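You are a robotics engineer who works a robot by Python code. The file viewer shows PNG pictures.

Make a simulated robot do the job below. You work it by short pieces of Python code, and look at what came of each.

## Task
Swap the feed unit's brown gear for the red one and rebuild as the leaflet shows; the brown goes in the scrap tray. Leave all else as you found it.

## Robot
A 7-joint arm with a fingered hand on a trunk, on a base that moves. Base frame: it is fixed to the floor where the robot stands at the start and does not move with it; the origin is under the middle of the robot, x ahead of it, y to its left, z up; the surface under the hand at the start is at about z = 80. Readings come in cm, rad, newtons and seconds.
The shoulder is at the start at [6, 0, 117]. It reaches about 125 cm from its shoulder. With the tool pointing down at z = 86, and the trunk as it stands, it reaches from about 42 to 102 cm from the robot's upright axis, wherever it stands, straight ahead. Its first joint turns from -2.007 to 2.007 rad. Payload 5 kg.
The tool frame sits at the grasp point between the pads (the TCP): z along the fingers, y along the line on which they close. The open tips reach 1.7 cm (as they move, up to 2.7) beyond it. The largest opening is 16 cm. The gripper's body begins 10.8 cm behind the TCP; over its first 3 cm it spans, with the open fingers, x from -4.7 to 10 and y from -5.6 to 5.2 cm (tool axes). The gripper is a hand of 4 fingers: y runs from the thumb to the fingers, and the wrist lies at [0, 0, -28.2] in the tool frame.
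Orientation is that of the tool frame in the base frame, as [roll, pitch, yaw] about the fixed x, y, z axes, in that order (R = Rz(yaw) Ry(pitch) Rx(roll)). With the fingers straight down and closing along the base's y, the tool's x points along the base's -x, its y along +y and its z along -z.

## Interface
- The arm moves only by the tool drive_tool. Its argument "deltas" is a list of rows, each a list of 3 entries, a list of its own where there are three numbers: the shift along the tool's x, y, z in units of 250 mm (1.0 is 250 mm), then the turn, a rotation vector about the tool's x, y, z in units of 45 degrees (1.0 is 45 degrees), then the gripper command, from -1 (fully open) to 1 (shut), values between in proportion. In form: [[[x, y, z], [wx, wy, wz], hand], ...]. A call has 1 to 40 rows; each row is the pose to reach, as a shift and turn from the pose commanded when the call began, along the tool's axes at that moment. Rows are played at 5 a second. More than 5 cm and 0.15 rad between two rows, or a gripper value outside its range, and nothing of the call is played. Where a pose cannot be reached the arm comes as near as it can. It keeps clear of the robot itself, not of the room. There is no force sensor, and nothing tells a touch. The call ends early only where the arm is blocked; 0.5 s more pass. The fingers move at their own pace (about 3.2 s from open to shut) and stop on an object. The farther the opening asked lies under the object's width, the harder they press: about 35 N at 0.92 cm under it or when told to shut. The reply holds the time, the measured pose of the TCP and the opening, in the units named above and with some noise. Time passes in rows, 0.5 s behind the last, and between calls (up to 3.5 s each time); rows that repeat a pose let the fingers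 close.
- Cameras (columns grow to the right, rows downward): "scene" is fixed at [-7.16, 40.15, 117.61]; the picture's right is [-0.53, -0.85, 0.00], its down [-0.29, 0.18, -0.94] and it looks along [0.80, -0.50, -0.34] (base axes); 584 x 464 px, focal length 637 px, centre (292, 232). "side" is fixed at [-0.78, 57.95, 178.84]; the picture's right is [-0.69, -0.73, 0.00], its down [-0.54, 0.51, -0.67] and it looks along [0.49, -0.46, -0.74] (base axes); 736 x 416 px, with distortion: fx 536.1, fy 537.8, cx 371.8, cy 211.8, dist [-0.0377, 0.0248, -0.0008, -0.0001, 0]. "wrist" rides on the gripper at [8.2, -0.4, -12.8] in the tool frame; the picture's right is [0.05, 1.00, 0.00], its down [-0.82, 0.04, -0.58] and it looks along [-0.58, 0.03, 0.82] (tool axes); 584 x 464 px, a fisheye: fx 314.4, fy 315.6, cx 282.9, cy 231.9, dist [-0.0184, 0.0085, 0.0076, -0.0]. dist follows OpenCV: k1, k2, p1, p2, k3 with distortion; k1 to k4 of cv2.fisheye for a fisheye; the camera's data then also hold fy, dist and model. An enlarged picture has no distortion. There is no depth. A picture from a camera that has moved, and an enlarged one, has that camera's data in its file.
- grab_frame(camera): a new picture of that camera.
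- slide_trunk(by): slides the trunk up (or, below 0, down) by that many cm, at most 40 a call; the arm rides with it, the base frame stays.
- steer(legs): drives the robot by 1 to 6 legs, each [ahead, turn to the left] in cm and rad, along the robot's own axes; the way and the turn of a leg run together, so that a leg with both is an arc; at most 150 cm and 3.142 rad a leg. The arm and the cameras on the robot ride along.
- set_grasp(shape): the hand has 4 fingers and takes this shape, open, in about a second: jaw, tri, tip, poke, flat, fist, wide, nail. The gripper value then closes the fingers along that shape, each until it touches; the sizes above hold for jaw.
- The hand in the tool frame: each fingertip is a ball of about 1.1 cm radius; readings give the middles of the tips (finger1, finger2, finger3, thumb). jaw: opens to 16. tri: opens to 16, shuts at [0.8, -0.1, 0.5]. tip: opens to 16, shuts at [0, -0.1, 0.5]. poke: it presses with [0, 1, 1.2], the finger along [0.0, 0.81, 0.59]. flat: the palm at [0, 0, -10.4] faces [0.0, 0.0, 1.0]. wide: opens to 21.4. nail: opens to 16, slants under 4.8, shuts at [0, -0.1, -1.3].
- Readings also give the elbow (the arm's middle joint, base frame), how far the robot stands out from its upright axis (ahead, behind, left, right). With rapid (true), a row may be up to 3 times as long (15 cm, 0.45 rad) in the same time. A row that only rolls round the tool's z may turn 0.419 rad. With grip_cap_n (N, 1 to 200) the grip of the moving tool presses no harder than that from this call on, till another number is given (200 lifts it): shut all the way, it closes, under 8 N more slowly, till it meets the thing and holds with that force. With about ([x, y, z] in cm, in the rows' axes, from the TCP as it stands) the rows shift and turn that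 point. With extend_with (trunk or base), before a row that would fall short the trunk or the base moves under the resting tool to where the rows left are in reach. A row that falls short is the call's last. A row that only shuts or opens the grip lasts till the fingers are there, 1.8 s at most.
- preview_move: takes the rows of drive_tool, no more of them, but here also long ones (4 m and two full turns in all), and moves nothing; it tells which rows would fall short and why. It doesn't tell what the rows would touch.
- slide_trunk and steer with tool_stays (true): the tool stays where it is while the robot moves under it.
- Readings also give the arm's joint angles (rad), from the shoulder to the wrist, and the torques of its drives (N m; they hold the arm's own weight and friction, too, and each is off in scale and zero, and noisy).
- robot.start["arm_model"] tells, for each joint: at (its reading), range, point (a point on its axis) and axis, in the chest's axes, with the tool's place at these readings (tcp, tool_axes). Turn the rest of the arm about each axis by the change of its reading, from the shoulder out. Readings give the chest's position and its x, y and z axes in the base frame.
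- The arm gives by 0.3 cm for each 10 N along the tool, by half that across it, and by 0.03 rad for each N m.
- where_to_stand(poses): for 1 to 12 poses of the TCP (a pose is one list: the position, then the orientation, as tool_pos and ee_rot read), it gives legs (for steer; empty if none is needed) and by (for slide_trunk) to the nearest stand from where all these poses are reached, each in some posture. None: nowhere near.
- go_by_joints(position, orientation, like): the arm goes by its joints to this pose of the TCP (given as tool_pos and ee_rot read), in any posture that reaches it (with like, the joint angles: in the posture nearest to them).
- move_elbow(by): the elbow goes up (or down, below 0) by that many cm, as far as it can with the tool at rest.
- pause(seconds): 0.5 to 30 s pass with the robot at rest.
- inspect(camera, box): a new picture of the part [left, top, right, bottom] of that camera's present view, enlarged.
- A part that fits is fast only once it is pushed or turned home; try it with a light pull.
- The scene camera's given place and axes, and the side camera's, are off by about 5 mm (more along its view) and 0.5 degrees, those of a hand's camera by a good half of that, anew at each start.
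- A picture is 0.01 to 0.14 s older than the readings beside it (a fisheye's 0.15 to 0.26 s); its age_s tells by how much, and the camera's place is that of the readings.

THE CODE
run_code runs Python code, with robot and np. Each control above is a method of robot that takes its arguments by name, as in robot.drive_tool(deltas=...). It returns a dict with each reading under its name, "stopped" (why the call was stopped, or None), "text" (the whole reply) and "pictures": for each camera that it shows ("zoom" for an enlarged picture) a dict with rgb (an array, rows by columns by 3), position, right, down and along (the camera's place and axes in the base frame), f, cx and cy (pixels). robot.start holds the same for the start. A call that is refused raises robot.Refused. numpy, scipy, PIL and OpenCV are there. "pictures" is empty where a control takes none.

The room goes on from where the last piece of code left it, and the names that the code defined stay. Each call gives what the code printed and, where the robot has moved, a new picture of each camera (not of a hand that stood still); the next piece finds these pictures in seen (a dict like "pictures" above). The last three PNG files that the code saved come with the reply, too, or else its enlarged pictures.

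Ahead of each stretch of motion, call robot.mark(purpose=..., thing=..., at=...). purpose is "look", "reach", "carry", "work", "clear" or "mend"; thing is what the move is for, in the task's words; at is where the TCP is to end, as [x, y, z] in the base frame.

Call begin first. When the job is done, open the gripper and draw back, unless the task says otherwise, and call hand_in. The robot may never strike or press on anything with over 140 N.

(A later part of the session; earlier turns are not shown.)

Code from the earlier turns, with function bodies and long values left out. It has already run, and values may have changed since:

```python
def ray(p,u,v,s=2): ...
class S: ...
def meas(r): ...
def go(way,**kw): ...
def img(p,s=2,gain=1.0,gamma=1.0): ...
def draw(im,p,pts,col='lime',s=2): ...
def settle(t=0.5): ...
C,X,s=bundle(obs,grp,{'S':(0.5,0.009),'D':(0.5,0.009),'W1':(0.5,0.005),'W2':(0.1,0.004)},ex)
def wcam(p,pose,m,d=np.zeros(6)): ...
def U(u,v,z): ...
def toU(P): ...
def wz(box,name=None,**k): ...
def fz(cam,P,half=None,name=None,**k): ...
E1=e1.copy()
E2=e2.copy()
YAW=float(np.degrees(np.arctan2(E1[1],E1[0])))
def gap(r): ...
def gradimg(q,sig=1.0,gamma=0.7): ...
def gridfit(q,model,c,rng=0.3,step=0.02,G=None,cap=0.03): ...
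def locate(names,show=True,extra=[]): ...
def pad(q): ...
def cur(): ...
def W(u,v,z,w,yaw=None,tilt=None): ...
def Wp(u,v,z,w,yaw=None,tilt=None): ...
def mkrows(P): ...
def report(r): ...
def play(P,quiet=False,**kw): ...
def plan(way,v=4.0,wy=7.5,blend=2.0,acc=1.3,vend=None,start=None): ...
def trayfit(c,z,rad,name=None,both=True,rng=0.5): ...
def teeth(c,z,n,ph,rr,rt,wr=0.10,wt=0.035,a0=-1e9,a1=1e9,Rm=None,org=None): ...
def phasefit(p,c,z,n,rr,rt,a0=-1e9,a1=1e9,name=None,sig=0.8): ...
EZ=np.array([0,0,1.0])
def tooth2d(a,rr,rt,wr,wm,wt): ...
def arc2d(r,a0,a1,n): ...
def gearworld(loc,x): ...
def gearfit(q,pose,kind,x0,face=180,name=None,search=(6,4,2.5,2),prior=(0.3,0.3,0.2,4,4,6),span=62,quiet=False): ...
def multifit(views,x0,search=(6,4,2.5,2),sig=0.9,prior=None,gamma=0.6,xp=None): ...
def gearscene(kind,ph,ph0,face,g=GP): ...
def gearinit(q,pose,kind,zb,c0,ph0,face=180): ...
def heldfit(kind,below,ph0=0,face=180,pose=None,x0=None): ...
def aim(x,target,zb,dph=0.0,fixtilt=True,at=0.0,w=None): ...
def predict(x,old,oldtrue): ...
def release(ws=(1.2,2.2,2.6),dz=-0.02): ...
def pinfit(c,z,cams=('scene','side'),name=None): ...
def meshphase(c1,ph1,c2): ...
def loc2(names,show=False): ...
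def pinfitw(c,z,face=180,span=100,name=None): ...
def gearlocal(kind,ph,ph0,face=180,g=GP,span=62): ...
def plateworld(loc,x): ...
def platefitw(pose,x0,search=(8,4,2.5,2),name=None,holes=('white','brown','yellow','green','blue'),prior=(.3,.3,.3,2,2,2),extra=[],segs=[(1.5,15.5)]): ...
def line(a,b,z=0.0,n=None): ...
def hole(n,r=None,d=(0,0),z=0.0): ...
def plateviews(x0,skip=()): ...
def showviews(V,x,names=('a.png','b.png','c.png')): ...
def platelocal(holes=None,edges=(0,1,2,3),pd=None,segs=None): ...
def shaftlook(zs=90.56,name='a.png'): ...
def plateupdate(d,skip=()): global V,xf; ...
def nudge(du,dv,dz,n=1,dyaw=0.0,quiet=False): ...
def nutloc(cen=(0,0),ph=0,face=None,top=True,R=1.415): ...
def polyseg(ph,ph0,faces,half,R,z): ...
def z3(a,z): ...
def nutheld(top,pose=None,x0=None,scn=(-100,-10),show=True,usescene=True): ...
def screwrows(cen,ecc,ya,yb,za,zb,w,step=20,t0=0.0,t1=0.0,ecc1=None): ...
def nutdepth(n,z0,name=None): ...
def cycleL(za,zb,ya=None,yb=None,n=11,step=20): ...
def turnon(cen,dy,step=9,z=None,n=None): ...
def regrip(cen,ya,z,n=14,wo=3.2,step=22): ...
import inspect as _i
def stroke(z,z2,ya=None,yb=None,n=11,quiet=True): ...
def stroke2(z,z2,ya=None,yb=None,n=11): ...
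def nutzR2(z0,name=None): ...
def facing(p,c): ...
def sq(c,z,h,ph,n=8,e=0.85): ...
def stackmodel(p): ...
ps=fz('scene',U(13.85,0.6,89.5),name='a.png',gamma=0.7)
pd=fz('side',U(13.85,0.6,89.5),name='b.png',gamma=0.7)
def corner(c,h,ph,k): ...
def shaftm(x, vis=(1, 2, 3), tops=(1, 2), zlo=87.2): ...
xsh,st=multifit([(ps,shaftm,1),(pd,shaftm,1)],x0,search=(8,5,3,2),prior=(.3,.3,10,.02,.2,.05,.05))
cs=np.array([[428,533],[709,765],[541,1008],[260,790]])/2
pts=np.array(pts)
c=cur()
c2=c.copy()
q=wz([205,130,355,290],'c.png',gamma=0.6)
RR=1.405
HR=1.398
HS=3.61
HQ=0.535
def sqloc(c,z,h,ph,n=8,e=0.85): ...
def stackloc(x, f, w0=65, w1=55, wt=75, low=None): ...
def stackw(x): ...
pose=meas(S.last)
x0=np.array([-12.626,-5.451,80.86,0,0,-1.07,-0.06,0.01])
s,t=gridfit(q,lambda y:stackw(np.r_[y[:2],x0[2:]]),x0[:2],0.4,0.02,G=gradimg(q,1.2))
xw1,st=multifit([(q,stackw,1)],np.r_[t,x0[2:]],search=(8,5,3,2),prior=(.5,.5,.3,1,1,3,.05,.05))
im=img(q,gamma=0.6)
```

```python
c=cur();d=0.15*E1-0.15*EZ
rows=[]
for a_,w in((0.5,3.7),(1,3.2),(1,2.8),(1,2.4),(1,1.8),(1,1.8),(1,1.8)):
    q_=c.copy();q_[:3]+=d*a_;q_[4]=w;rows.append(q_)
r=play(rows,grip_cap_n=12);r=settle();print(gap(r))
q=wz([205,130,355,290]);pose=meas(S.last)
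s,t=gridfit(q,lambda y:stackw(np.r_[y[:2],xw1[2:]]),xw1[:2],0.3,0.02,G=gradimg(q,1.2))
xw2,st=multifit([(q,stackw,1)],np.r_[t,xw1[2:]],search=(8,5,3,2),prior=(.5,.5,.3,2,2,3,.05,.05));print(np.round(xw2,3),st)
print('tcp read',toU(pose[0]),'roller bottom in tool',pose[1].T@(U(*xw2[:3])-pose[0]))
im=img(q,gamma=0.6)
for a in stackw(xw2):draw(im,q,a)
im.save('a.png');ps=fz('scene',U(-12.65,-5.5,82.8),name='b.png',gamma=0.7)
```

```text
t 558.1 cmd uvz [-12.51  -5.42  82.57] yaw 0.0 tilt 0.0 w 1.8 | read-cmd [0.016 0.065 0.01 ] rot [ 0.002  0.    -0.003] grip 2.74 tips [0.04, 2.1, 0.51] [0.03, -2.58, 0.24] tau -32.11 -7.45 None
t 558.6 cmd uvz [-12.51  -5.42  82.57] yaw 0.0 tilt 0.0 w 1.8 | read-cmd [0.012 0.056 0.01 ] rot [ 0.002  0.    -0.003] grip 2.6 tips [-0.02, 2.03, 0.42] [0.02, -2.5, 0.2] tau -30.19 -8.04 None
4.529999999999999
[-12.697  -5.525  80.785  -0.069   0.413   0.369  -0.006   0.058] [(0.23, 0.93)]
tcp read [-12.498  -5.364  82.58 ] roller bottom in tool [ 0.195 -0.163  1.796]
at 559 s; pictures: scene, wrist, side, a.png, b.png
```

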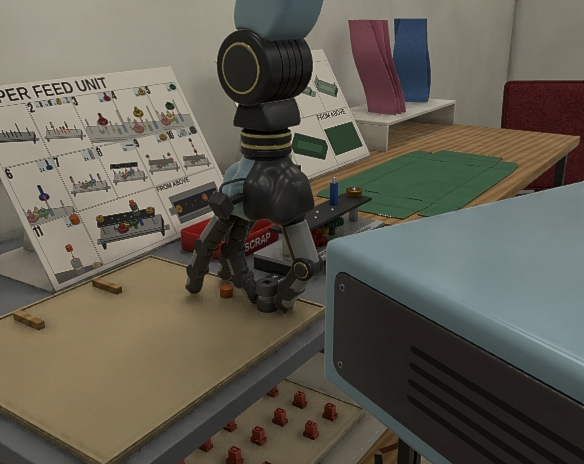

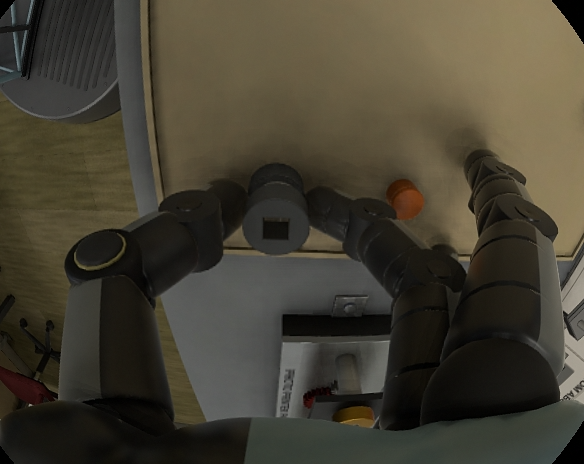

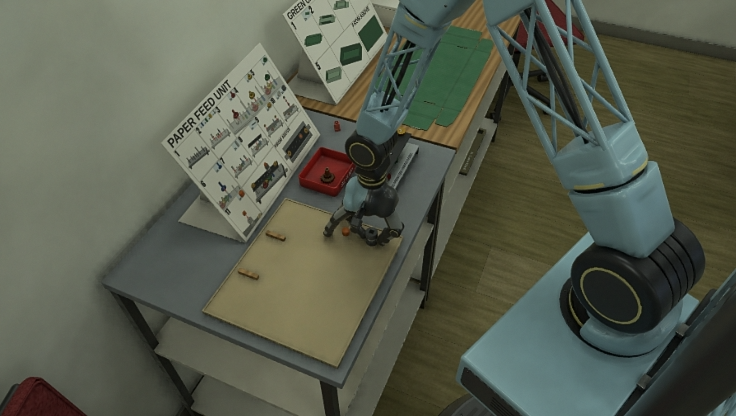

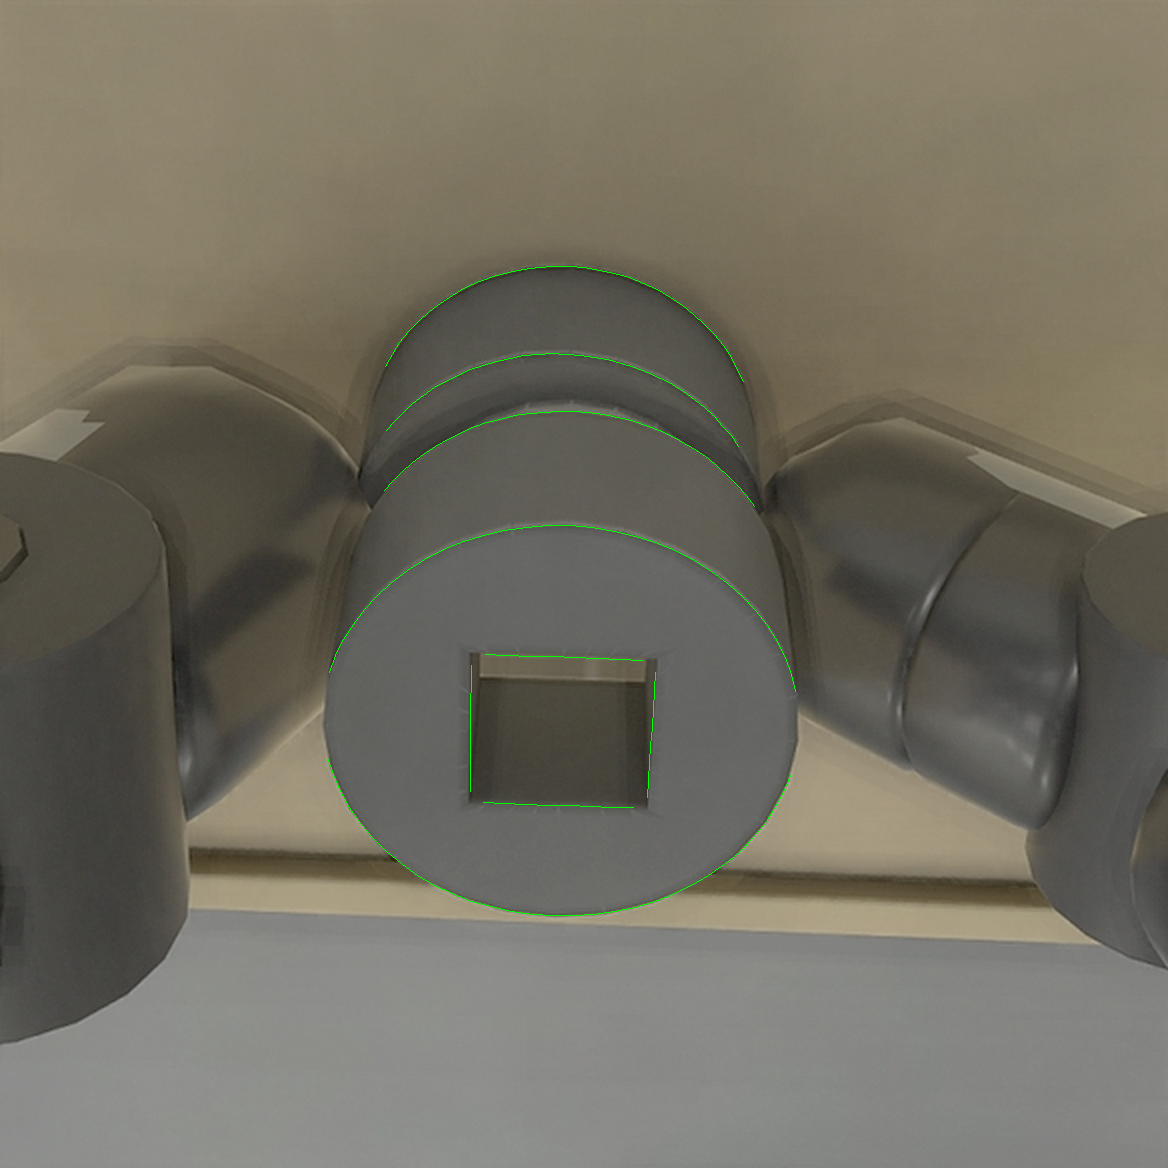

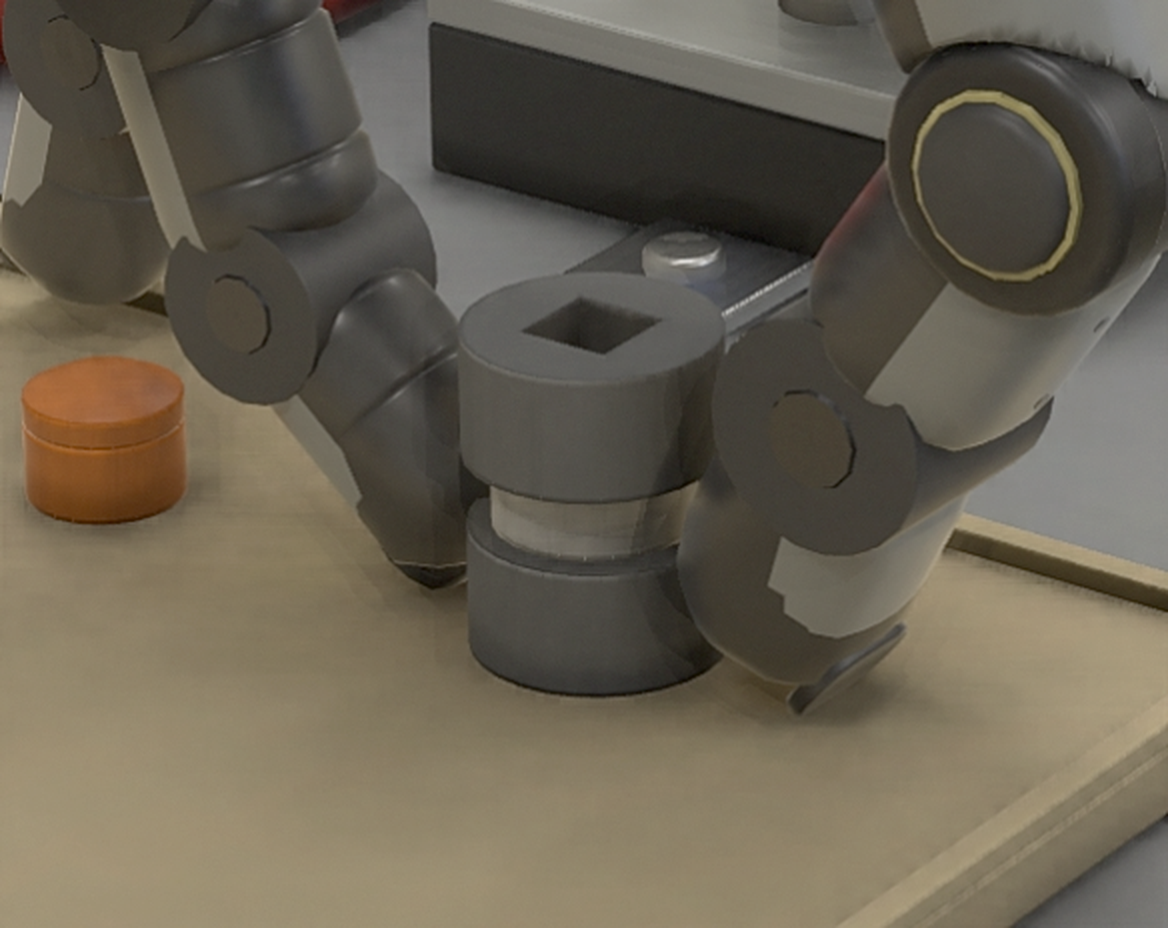

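```python
print(S.log[7][3]['fingertips'],S.log[9][3]['fingertips'])
robot.mark(purpose='carry',thing='roller, spacer and roller',at=list(map(float,U(13.86,0.62,88.7))))
c=cur();c[2]+=2.5
r=go([c],v=1.2,acc=0.25);r=settle()
def stackheld(x0=None,pose=None,scene=True,names=('a.png','b.png'),low=(-75,15),prior=(.3,.3,.3,4,4,3,.05,.05)):
    pose=meas(S.last) if pose is None else pose
    q=wz([205,130,355,290]);c=wcam(q,pose,C['M'])
    if x0 is None: x0=np.r_[toU(pose[0]+pose[1]@INH[:3]),INH[3:5],INH[5]+S.yaw-YAW,INH[6:8]]
    s,t=gridfit(c,lambda y:stackw(np.r_[y[:2],x0[2:]]),x0[:2],0.25,0.02,G=gradimg(c,1.2))
    x,st=multifit([(c,stackw,1)],np.r_[t,x0[2:]],search=(8,5,3,2),prior=prior,xp=x0)
    print('  wrist',np.round(x,3),st,'in tool',np.round(pose[1].T@(U(*x[:3])-pose[0]),3))
    p=fz('scene',U(x[0],x[1],x[2]+1.0));f=facing(p,x[:2])
    ms=lambda y:gearworld(stackloc(y,f,75,75,75,low),y)
    s,t=gridfit(p,lambda y:ms(np.r_[x[0]+y[0]*np.sin(np.radians(f)),x[1]-y[0]*np.cos(np.radians(f)),x[2]+y[1],x[3:]]),[0,0],0.3,0.02,G=gradimg(p,1.0))
    x1=np.r_[x[0]+t[0]*np.sin(np.radians(f)),x[1]-t[0]*np.cos(np.radians(f)),x[2]+t[1],x[3:]]
    y,st=multifit([(p,ms,1)],x1,search=(4,3,2),prior=(.05,.05,.1,2,2,2,.02,.02));print('  scene',np.round(y,3),st)
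    for cam,m,z,nm,g in((c,stackw,x,names[0],0.6),(p,ms,y,names[1],0.7)):
        im=img(cam,gamma=g)
        for a in m(z):draw(im,cam,a)
        im.save(nm)
    return x,y,c,p
INH=np.r_[0.195,-0.163,1.796,0,0.4,0.37,-0.01,0.05]
x,y,c_,p_=stackheld()
```

```text
[[3.02, 10.32, 0.07], [0.02, 2.28, 0.43], [-3.01, 10.29, 0.15], [-0.07, -2.41, 0.39]] [[3.04, 9.7, 0.51], [0.02, 2.28, 0.43], [-2.95, 9.72, 0.4], [-0.07, -2.41, 0.39]]
t 560.1 cmd uvz [-12.51  -5.42  85.07] yaw 0.0 tilt 0.0 w 1.8 | read-cmd [-0.105  0.063  0.16 ] rot [ 0.002 -0.001 -0.004] grip 2.64 tips [0.01, 2.11, 0.48] [-0.01, -2.52, 0.38] tau -31.2 -9.25 None
t 560.6 cmd uvz [-12.51  -5.42  85.07] yaw 0.0 tilt 0.0 w 1.8 | read-cmd [-0.105  0.063  0.12 ] rot [ 0.004  0.    -0.003] grip 2.64 tips [0.01, 2.11, 0.48] [-0.01, -2.52, 0.38] tau -30.75 -9.0 None
  wrist [-12.849  -5.486  83.354   0.341   0.898   0.256  -0.005   0.064] [(0.24, 0.94)] in tool [ 0.226 -0.133  1.837]
  scene [-12.766  -5.584  83.291   0.545   0.726   0.379  -0.026   0.056] [(0.2, 0.96)]
at 561 s; pictures: scene, wrist, side, a.png, b.png
```

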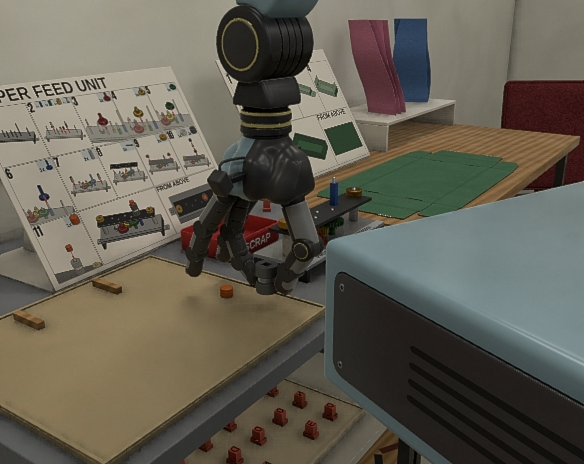

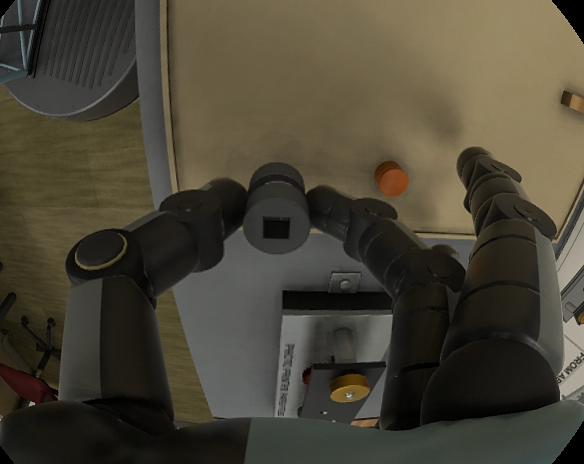

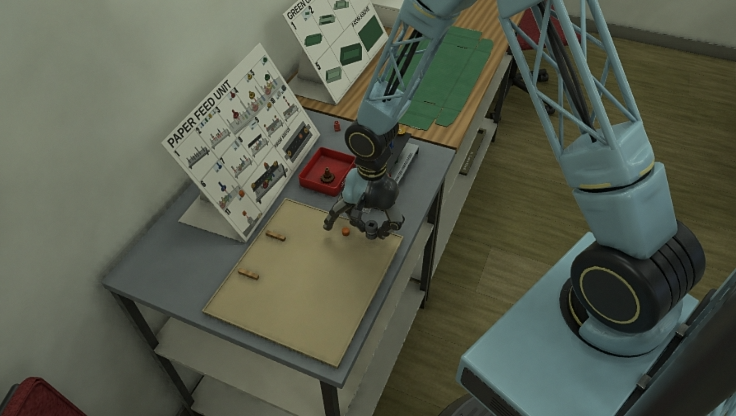

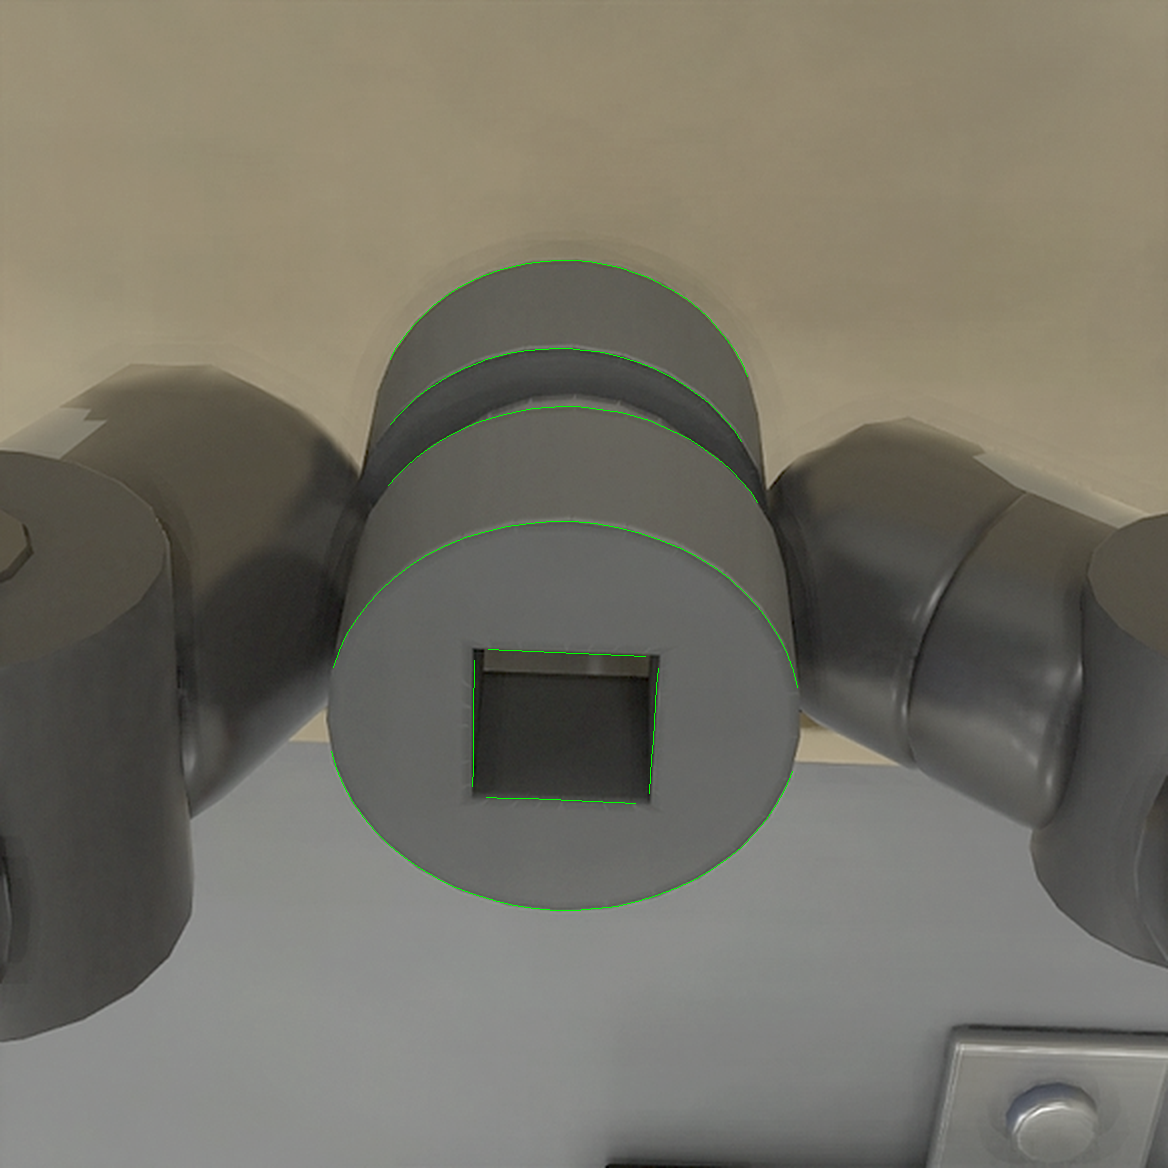

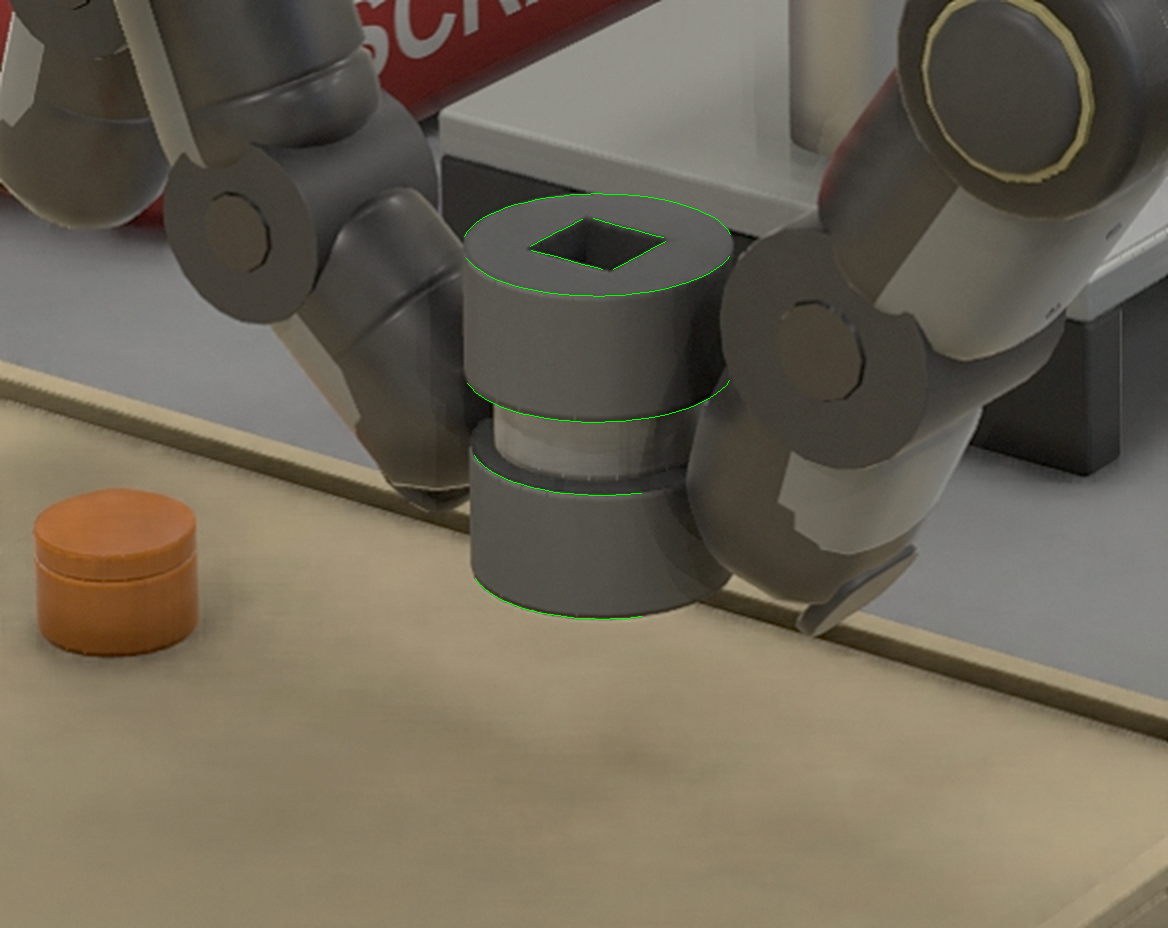

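```python
INH=np.r_[0.22,-0.135,1.83,0.4,0.8,0.3,-0.015,0.06]
Y3=YAW+3.1
r=go([W(-11,-5.1,91.5,1.8,yaw=YAW+0.5),W(3,-1,94.3,1.8,yaw=YAW+2),W(14.07,0.77,94.3,1.8,yaw=Y3),W(14.07,0.77,93.75,1.8,yaw=Y3)],v=2.6,acc=0.35,blend=4,vend=0.25);r=settle()
locate(['nutL','white','brown','yellow','green'])
x,y,c_,p_=stackheld(pose=S.true)
```

```text
t 565.2 cmd uvz [14.07  0.77 93.75] yaw 3.1 tilt 0.0 w 1.8 | read-cmd [ 0.252  0.072 -0.01 ] rot [-0.001  0.    -0.001] grip 2.6 tips [0.01, 2.11, 0.48] [-0.04, -2.63, 0.47] tau -40.85 -11.44 None
t 565.7 cmd uvz [14.07  0.77 93.75] yaw 3.1 tilt 0.0 w 1.8 | read-cmd [0.23 0.07 0.02] rot [-0.001  0.    -0.001] grip 2.6 tips [0.01, 2.11, 0.48] [-0.04, -2.63, 0.47] tau -39.39 -13.05 None
locate [('brown', np.float64(1.0), 0.006), ('yellow', np.float64(1.0), 0.007), ('green', np.float64(0.89), 0.012)]
  true tcp [14.229  0.827 93.685] true-cmd (uvz) [ 0.159  0.057 -0.065] pinch [14.203  0.765 93.185] rot [-0.001  0.    -0.002]
  wrist [14.007  0.675 91.835  0.601  0.645  3.757 -0.007  0.066] [(0.22, 0.95)] in tool [ 0.231 -0.139  1.85 ]
  scene [14.013  0.679 91.912  0.564  0.105  3.186 -0.06   0.044] [(0.23, 0.87)]
at 566 s; pictures: scene, wrist, side, pins.png, a.png, b.png
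```

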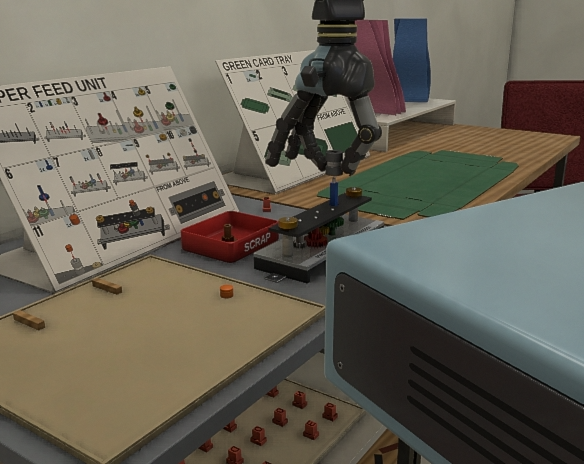

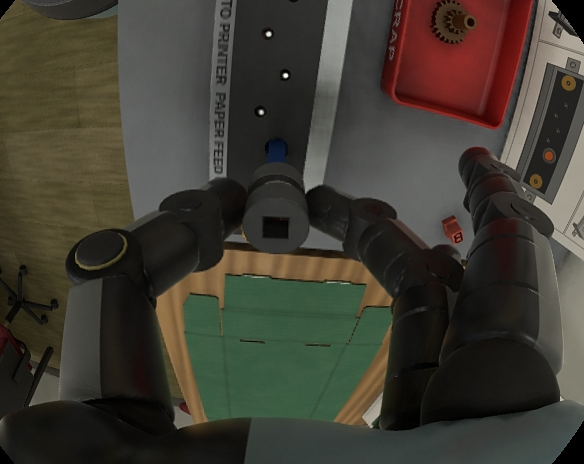

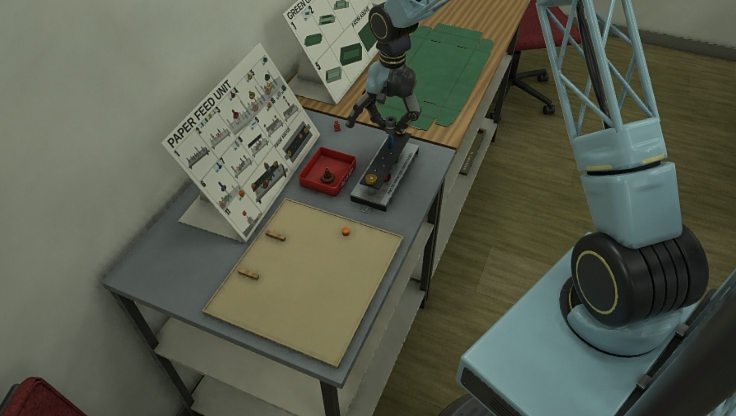

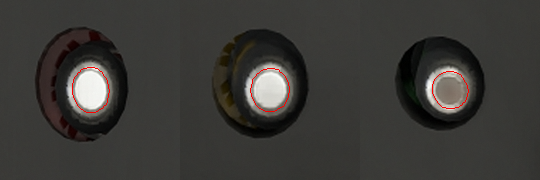

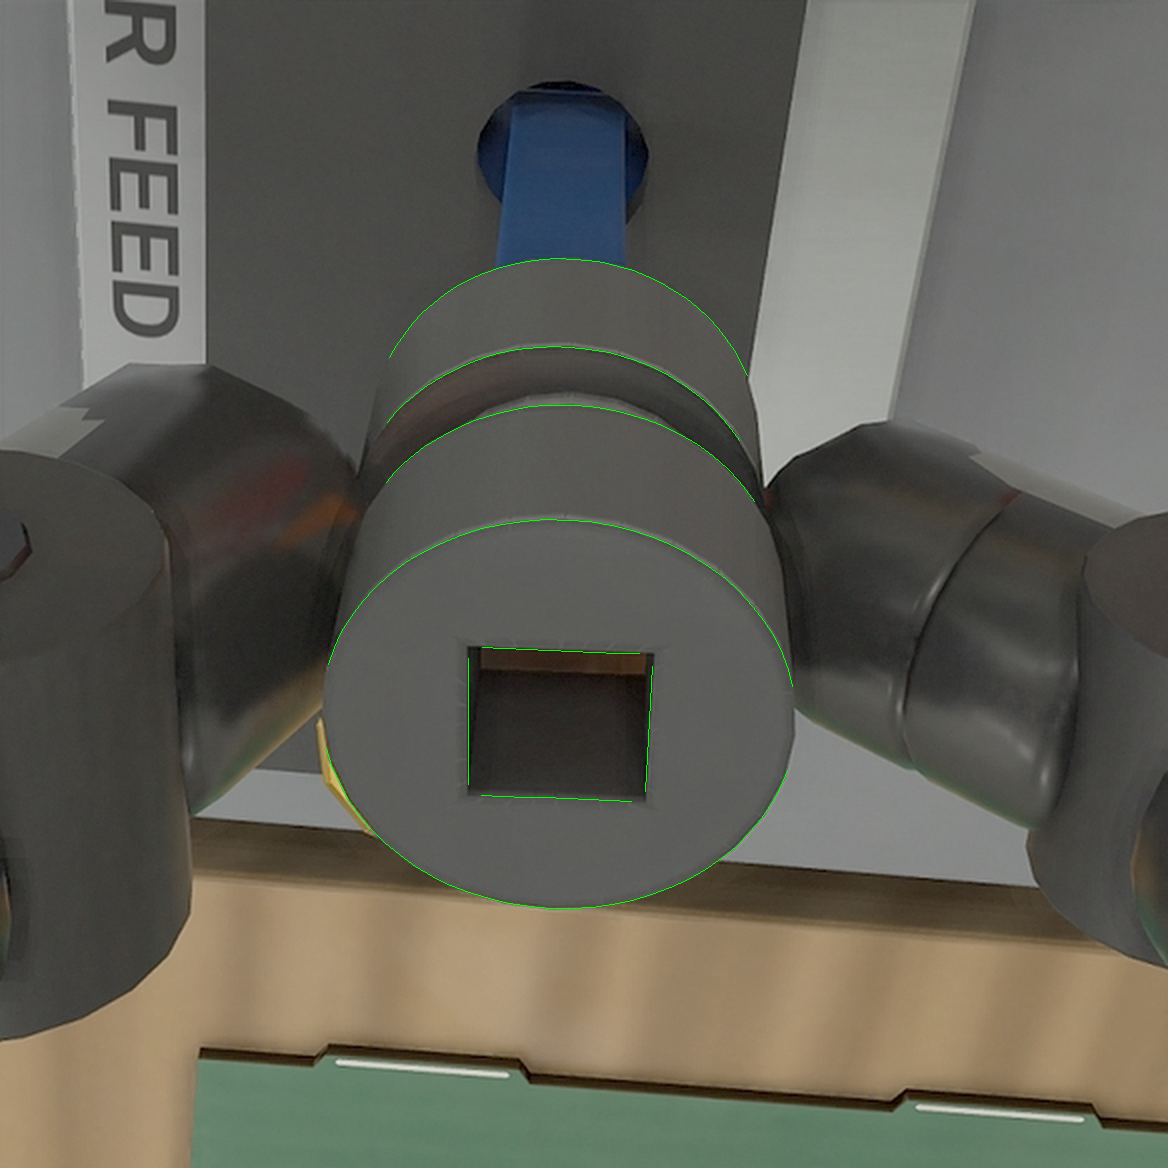

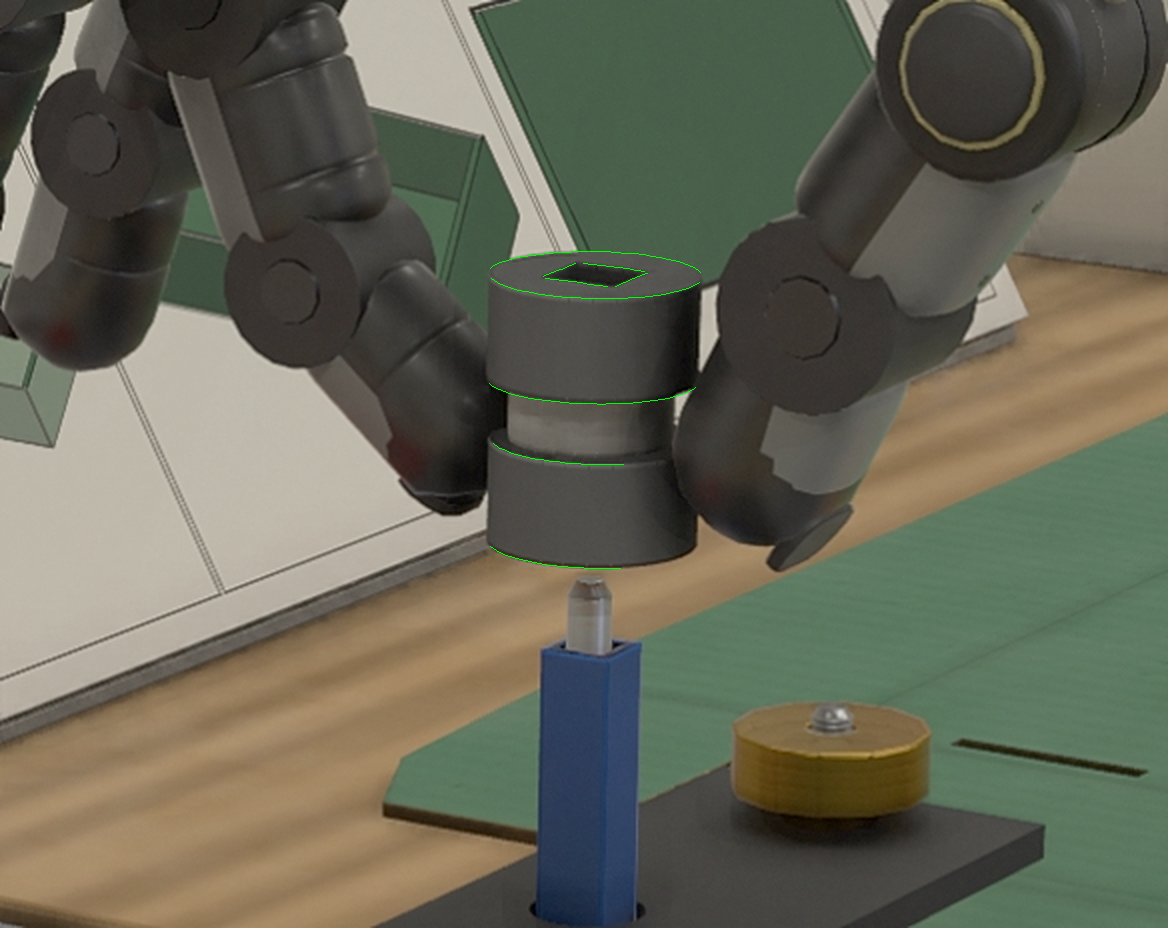

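```python
def shaftrel(x,y,c,p,zvis=(87.1,88.9),ztop=90.4,show=True):
    f=facing(p,(13.86,0.62));l=np.array([np.sin(np.radians(f)),-np.cos(np.radians(f))])
    def edges(s,ks,za,zb):
        return [np.array([U(*(corner(s[:2],s[3],s[2],k)+np.array([-0.015,-0.02])*(90.56-z)/3.7),z) for z in np.linspace(za,zb,20)]) for k in ks]
    s0=[13.88,0.62,3.4,0.501]
    mw=lambda s:edges(s,(1,2),*zvis);sw,st1=multifit([(c,mw,1)],s0,search=(8,5,3,2),prior=(.01,.3,.1,.01))
    ms=lambda s:edges(s,(1,2,3),87.2,ztop);ss,st2=multifit([(p,ms,1)],s0,search=(6,3,2),prior=(.05,.05,3,.01))
    dv=x[1]-sw[1];dl=(y[:2]-ss[:2])@l;du=(dl-dv*l[1])/l[0]
    print('  shaft wrist',np.round(sw,3),st1,'scene',np.round(ss,3),st2,'l',np.round(l,2),'\n  roller - shaft: du %.3f dv %.3f (lateral %.3f; du by the pins %.3f)'%(du,dv,dl,x[0]-13.87))
    if show:
        for cam,m,nm,g in((c,mw(sw)+stackw(x),'a.png',0.6),(p,ms(ss),'b.png',0.7)):
            im=img(cam,gamma=g)
            for a in m:draw(im,cam,a)
            im.save(nm)
    return du,dv,dl
shaftrel(x,y,c_,p_)
```

```text
shaft wrist [13.88   0.592  3.4    0.503] [(0.02, 1.0)] scene [13.879  0.622  6.146  0.501] [(0.16, 1.0)] l [-0.51  0.86] 
  roller - shaft: du 0.176 dv 0.082 (lateral -0.019; du by the pins 0.137)
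at 566 s; pictures: a.png, b.png
```

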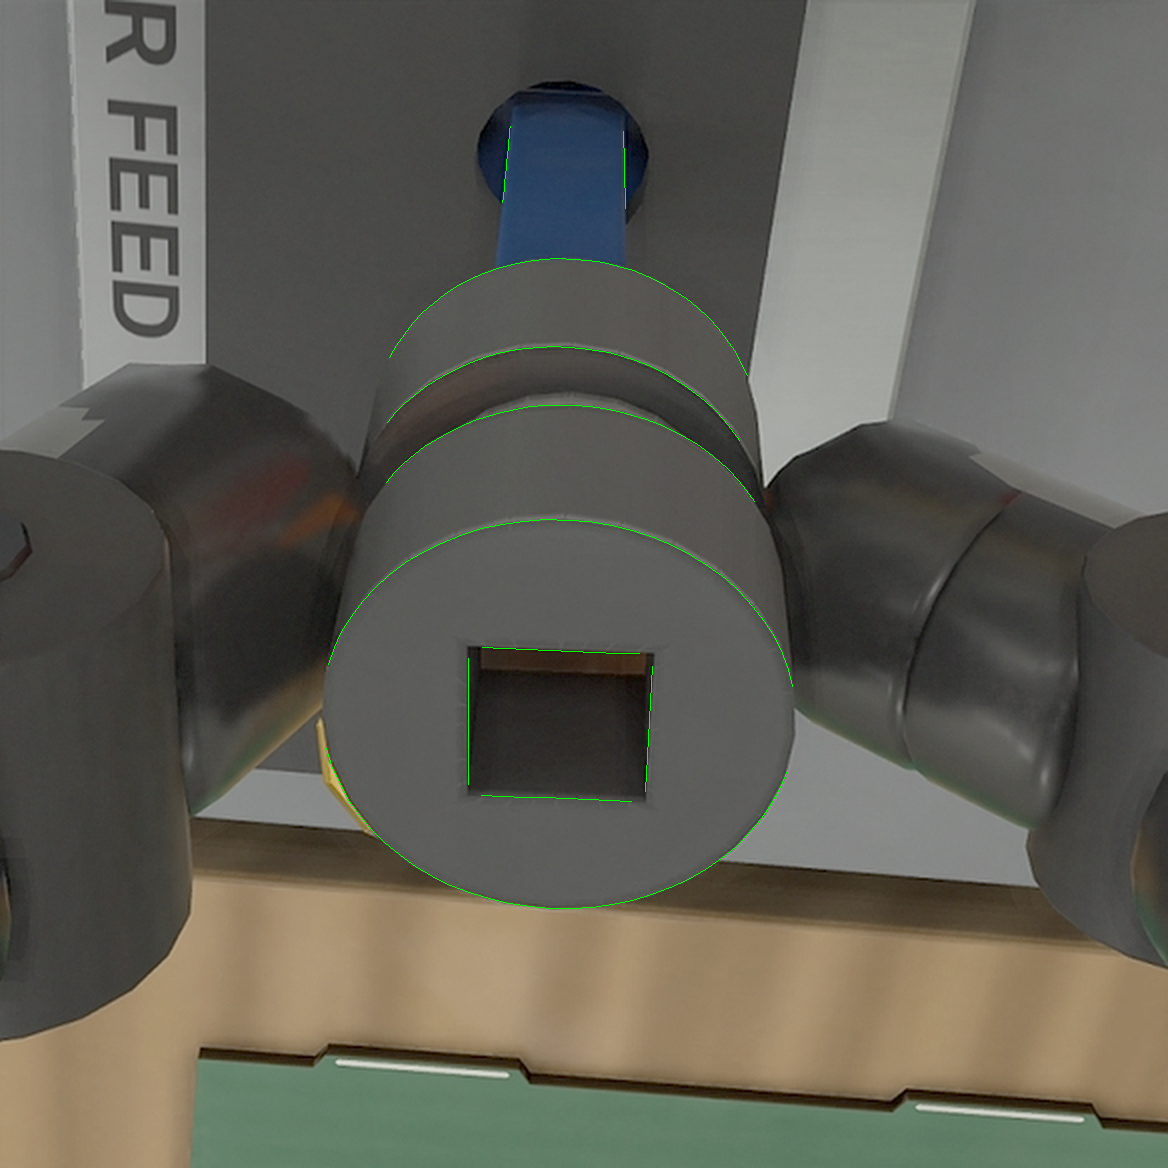

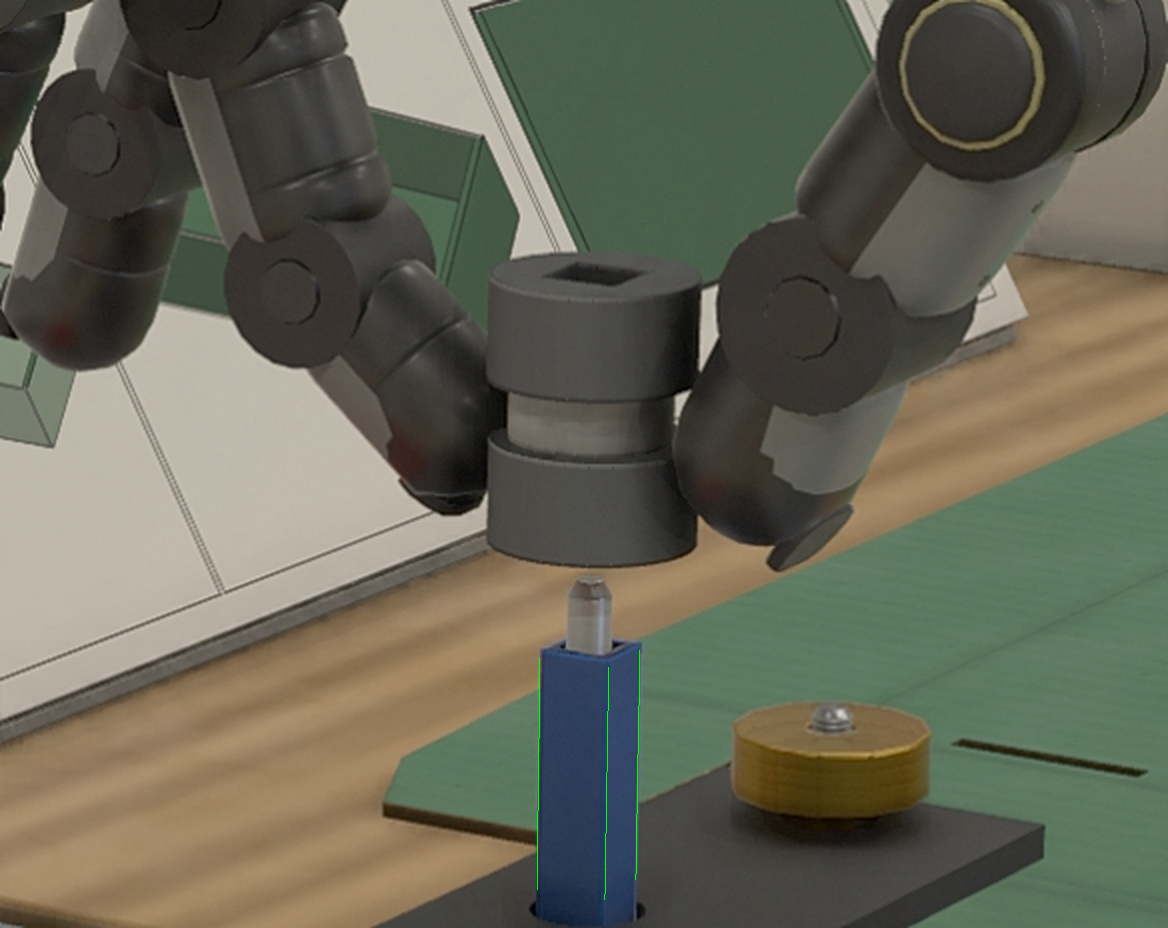

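```python
c=cur();a1=c.copy();a1[:3]+=-0.12*E1-0.06*E2-0.3*EZ;a2=a1.copy();a2[2]-=0.75
r=go([a1,a2],v=0.35,acc=0.2,blend=0.2);r=settle()
def look3():
    locate(['brown','yellow','green'],show=False)
    x,y,c,p=stackheld(pose=S.true);d=shaftrel(x,y,c,p,zvis=(87.1,min(88.9,x[2]-2.9)) if x[2]>90.3 else (87.0,87.3),ztop=min(90.4,x[2]-0.6));return x,y,d
INH=np.r_[0.23,-0.139,1.83,0.6,0.5,0.5,-0.02,0.06]
x,y,d=look3()
```

```text
t 567.0 cmd uvz [13.95  0.71 92.7 ] yaw 3.1 tilt 0.0 w 1.8 | read-cmd [ 0.192 -0.008  0.09 ] rot [-0.001  0.    -0.001] grip 2.6 tips [0.01, 2.11, 0.48] [-0.04, -2.63, 0.47] tau -38.92 -12.38 None
t 567.5 cmd uvz [13.95  0.71 92.7 ] yaw 3.1 tilt 0.0 w 1.8 | read-cmd [ 0.179 -0.014  0.09 ] rot [-0.001  0.    -0.001] grip 2.6 tips [0.01, 2.11, 0.48] [-0.04, -2.63, 0.47] tau -39.21 -12.83 None
locate [('brown', np.float64(1.0), 0.005), ('yellow', np.float64(1.0), 0.007), ('green', np.float64(0.93), 0.012)]
  true tcp [14.032  0.694 92.657] true-cmd (uvz) [ 0.082 -0.016 -0.043] pinch [14.005  0.632 92.157] rot [-0.001  0.    -0.003]
  wrist [13.81   0.542 90.805  0.602  0.65   3.756 -0.007  0.066] [(0.22, 0.93)] in tool [ 0.231 -0.139  1.852]
  scene [13.811  0.555 90.888  0.545  0.112  3.527 -0.096  0.024] [(0.25, 0.85)]
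  shaft wrist [13.88   0.596  3.4    0.502] [(0.02, 1.0)] scene [13.879  0.622  6.108  0.5  ] [(0.04, 0.98)] l [-0.51  0.86] 
  roller - shaft: du -0.048 dv -0.054 (lateral -0.022; du by the pins -0.060)
at 568 s; pictures: scene, wrist, side, a.png, b.png
```

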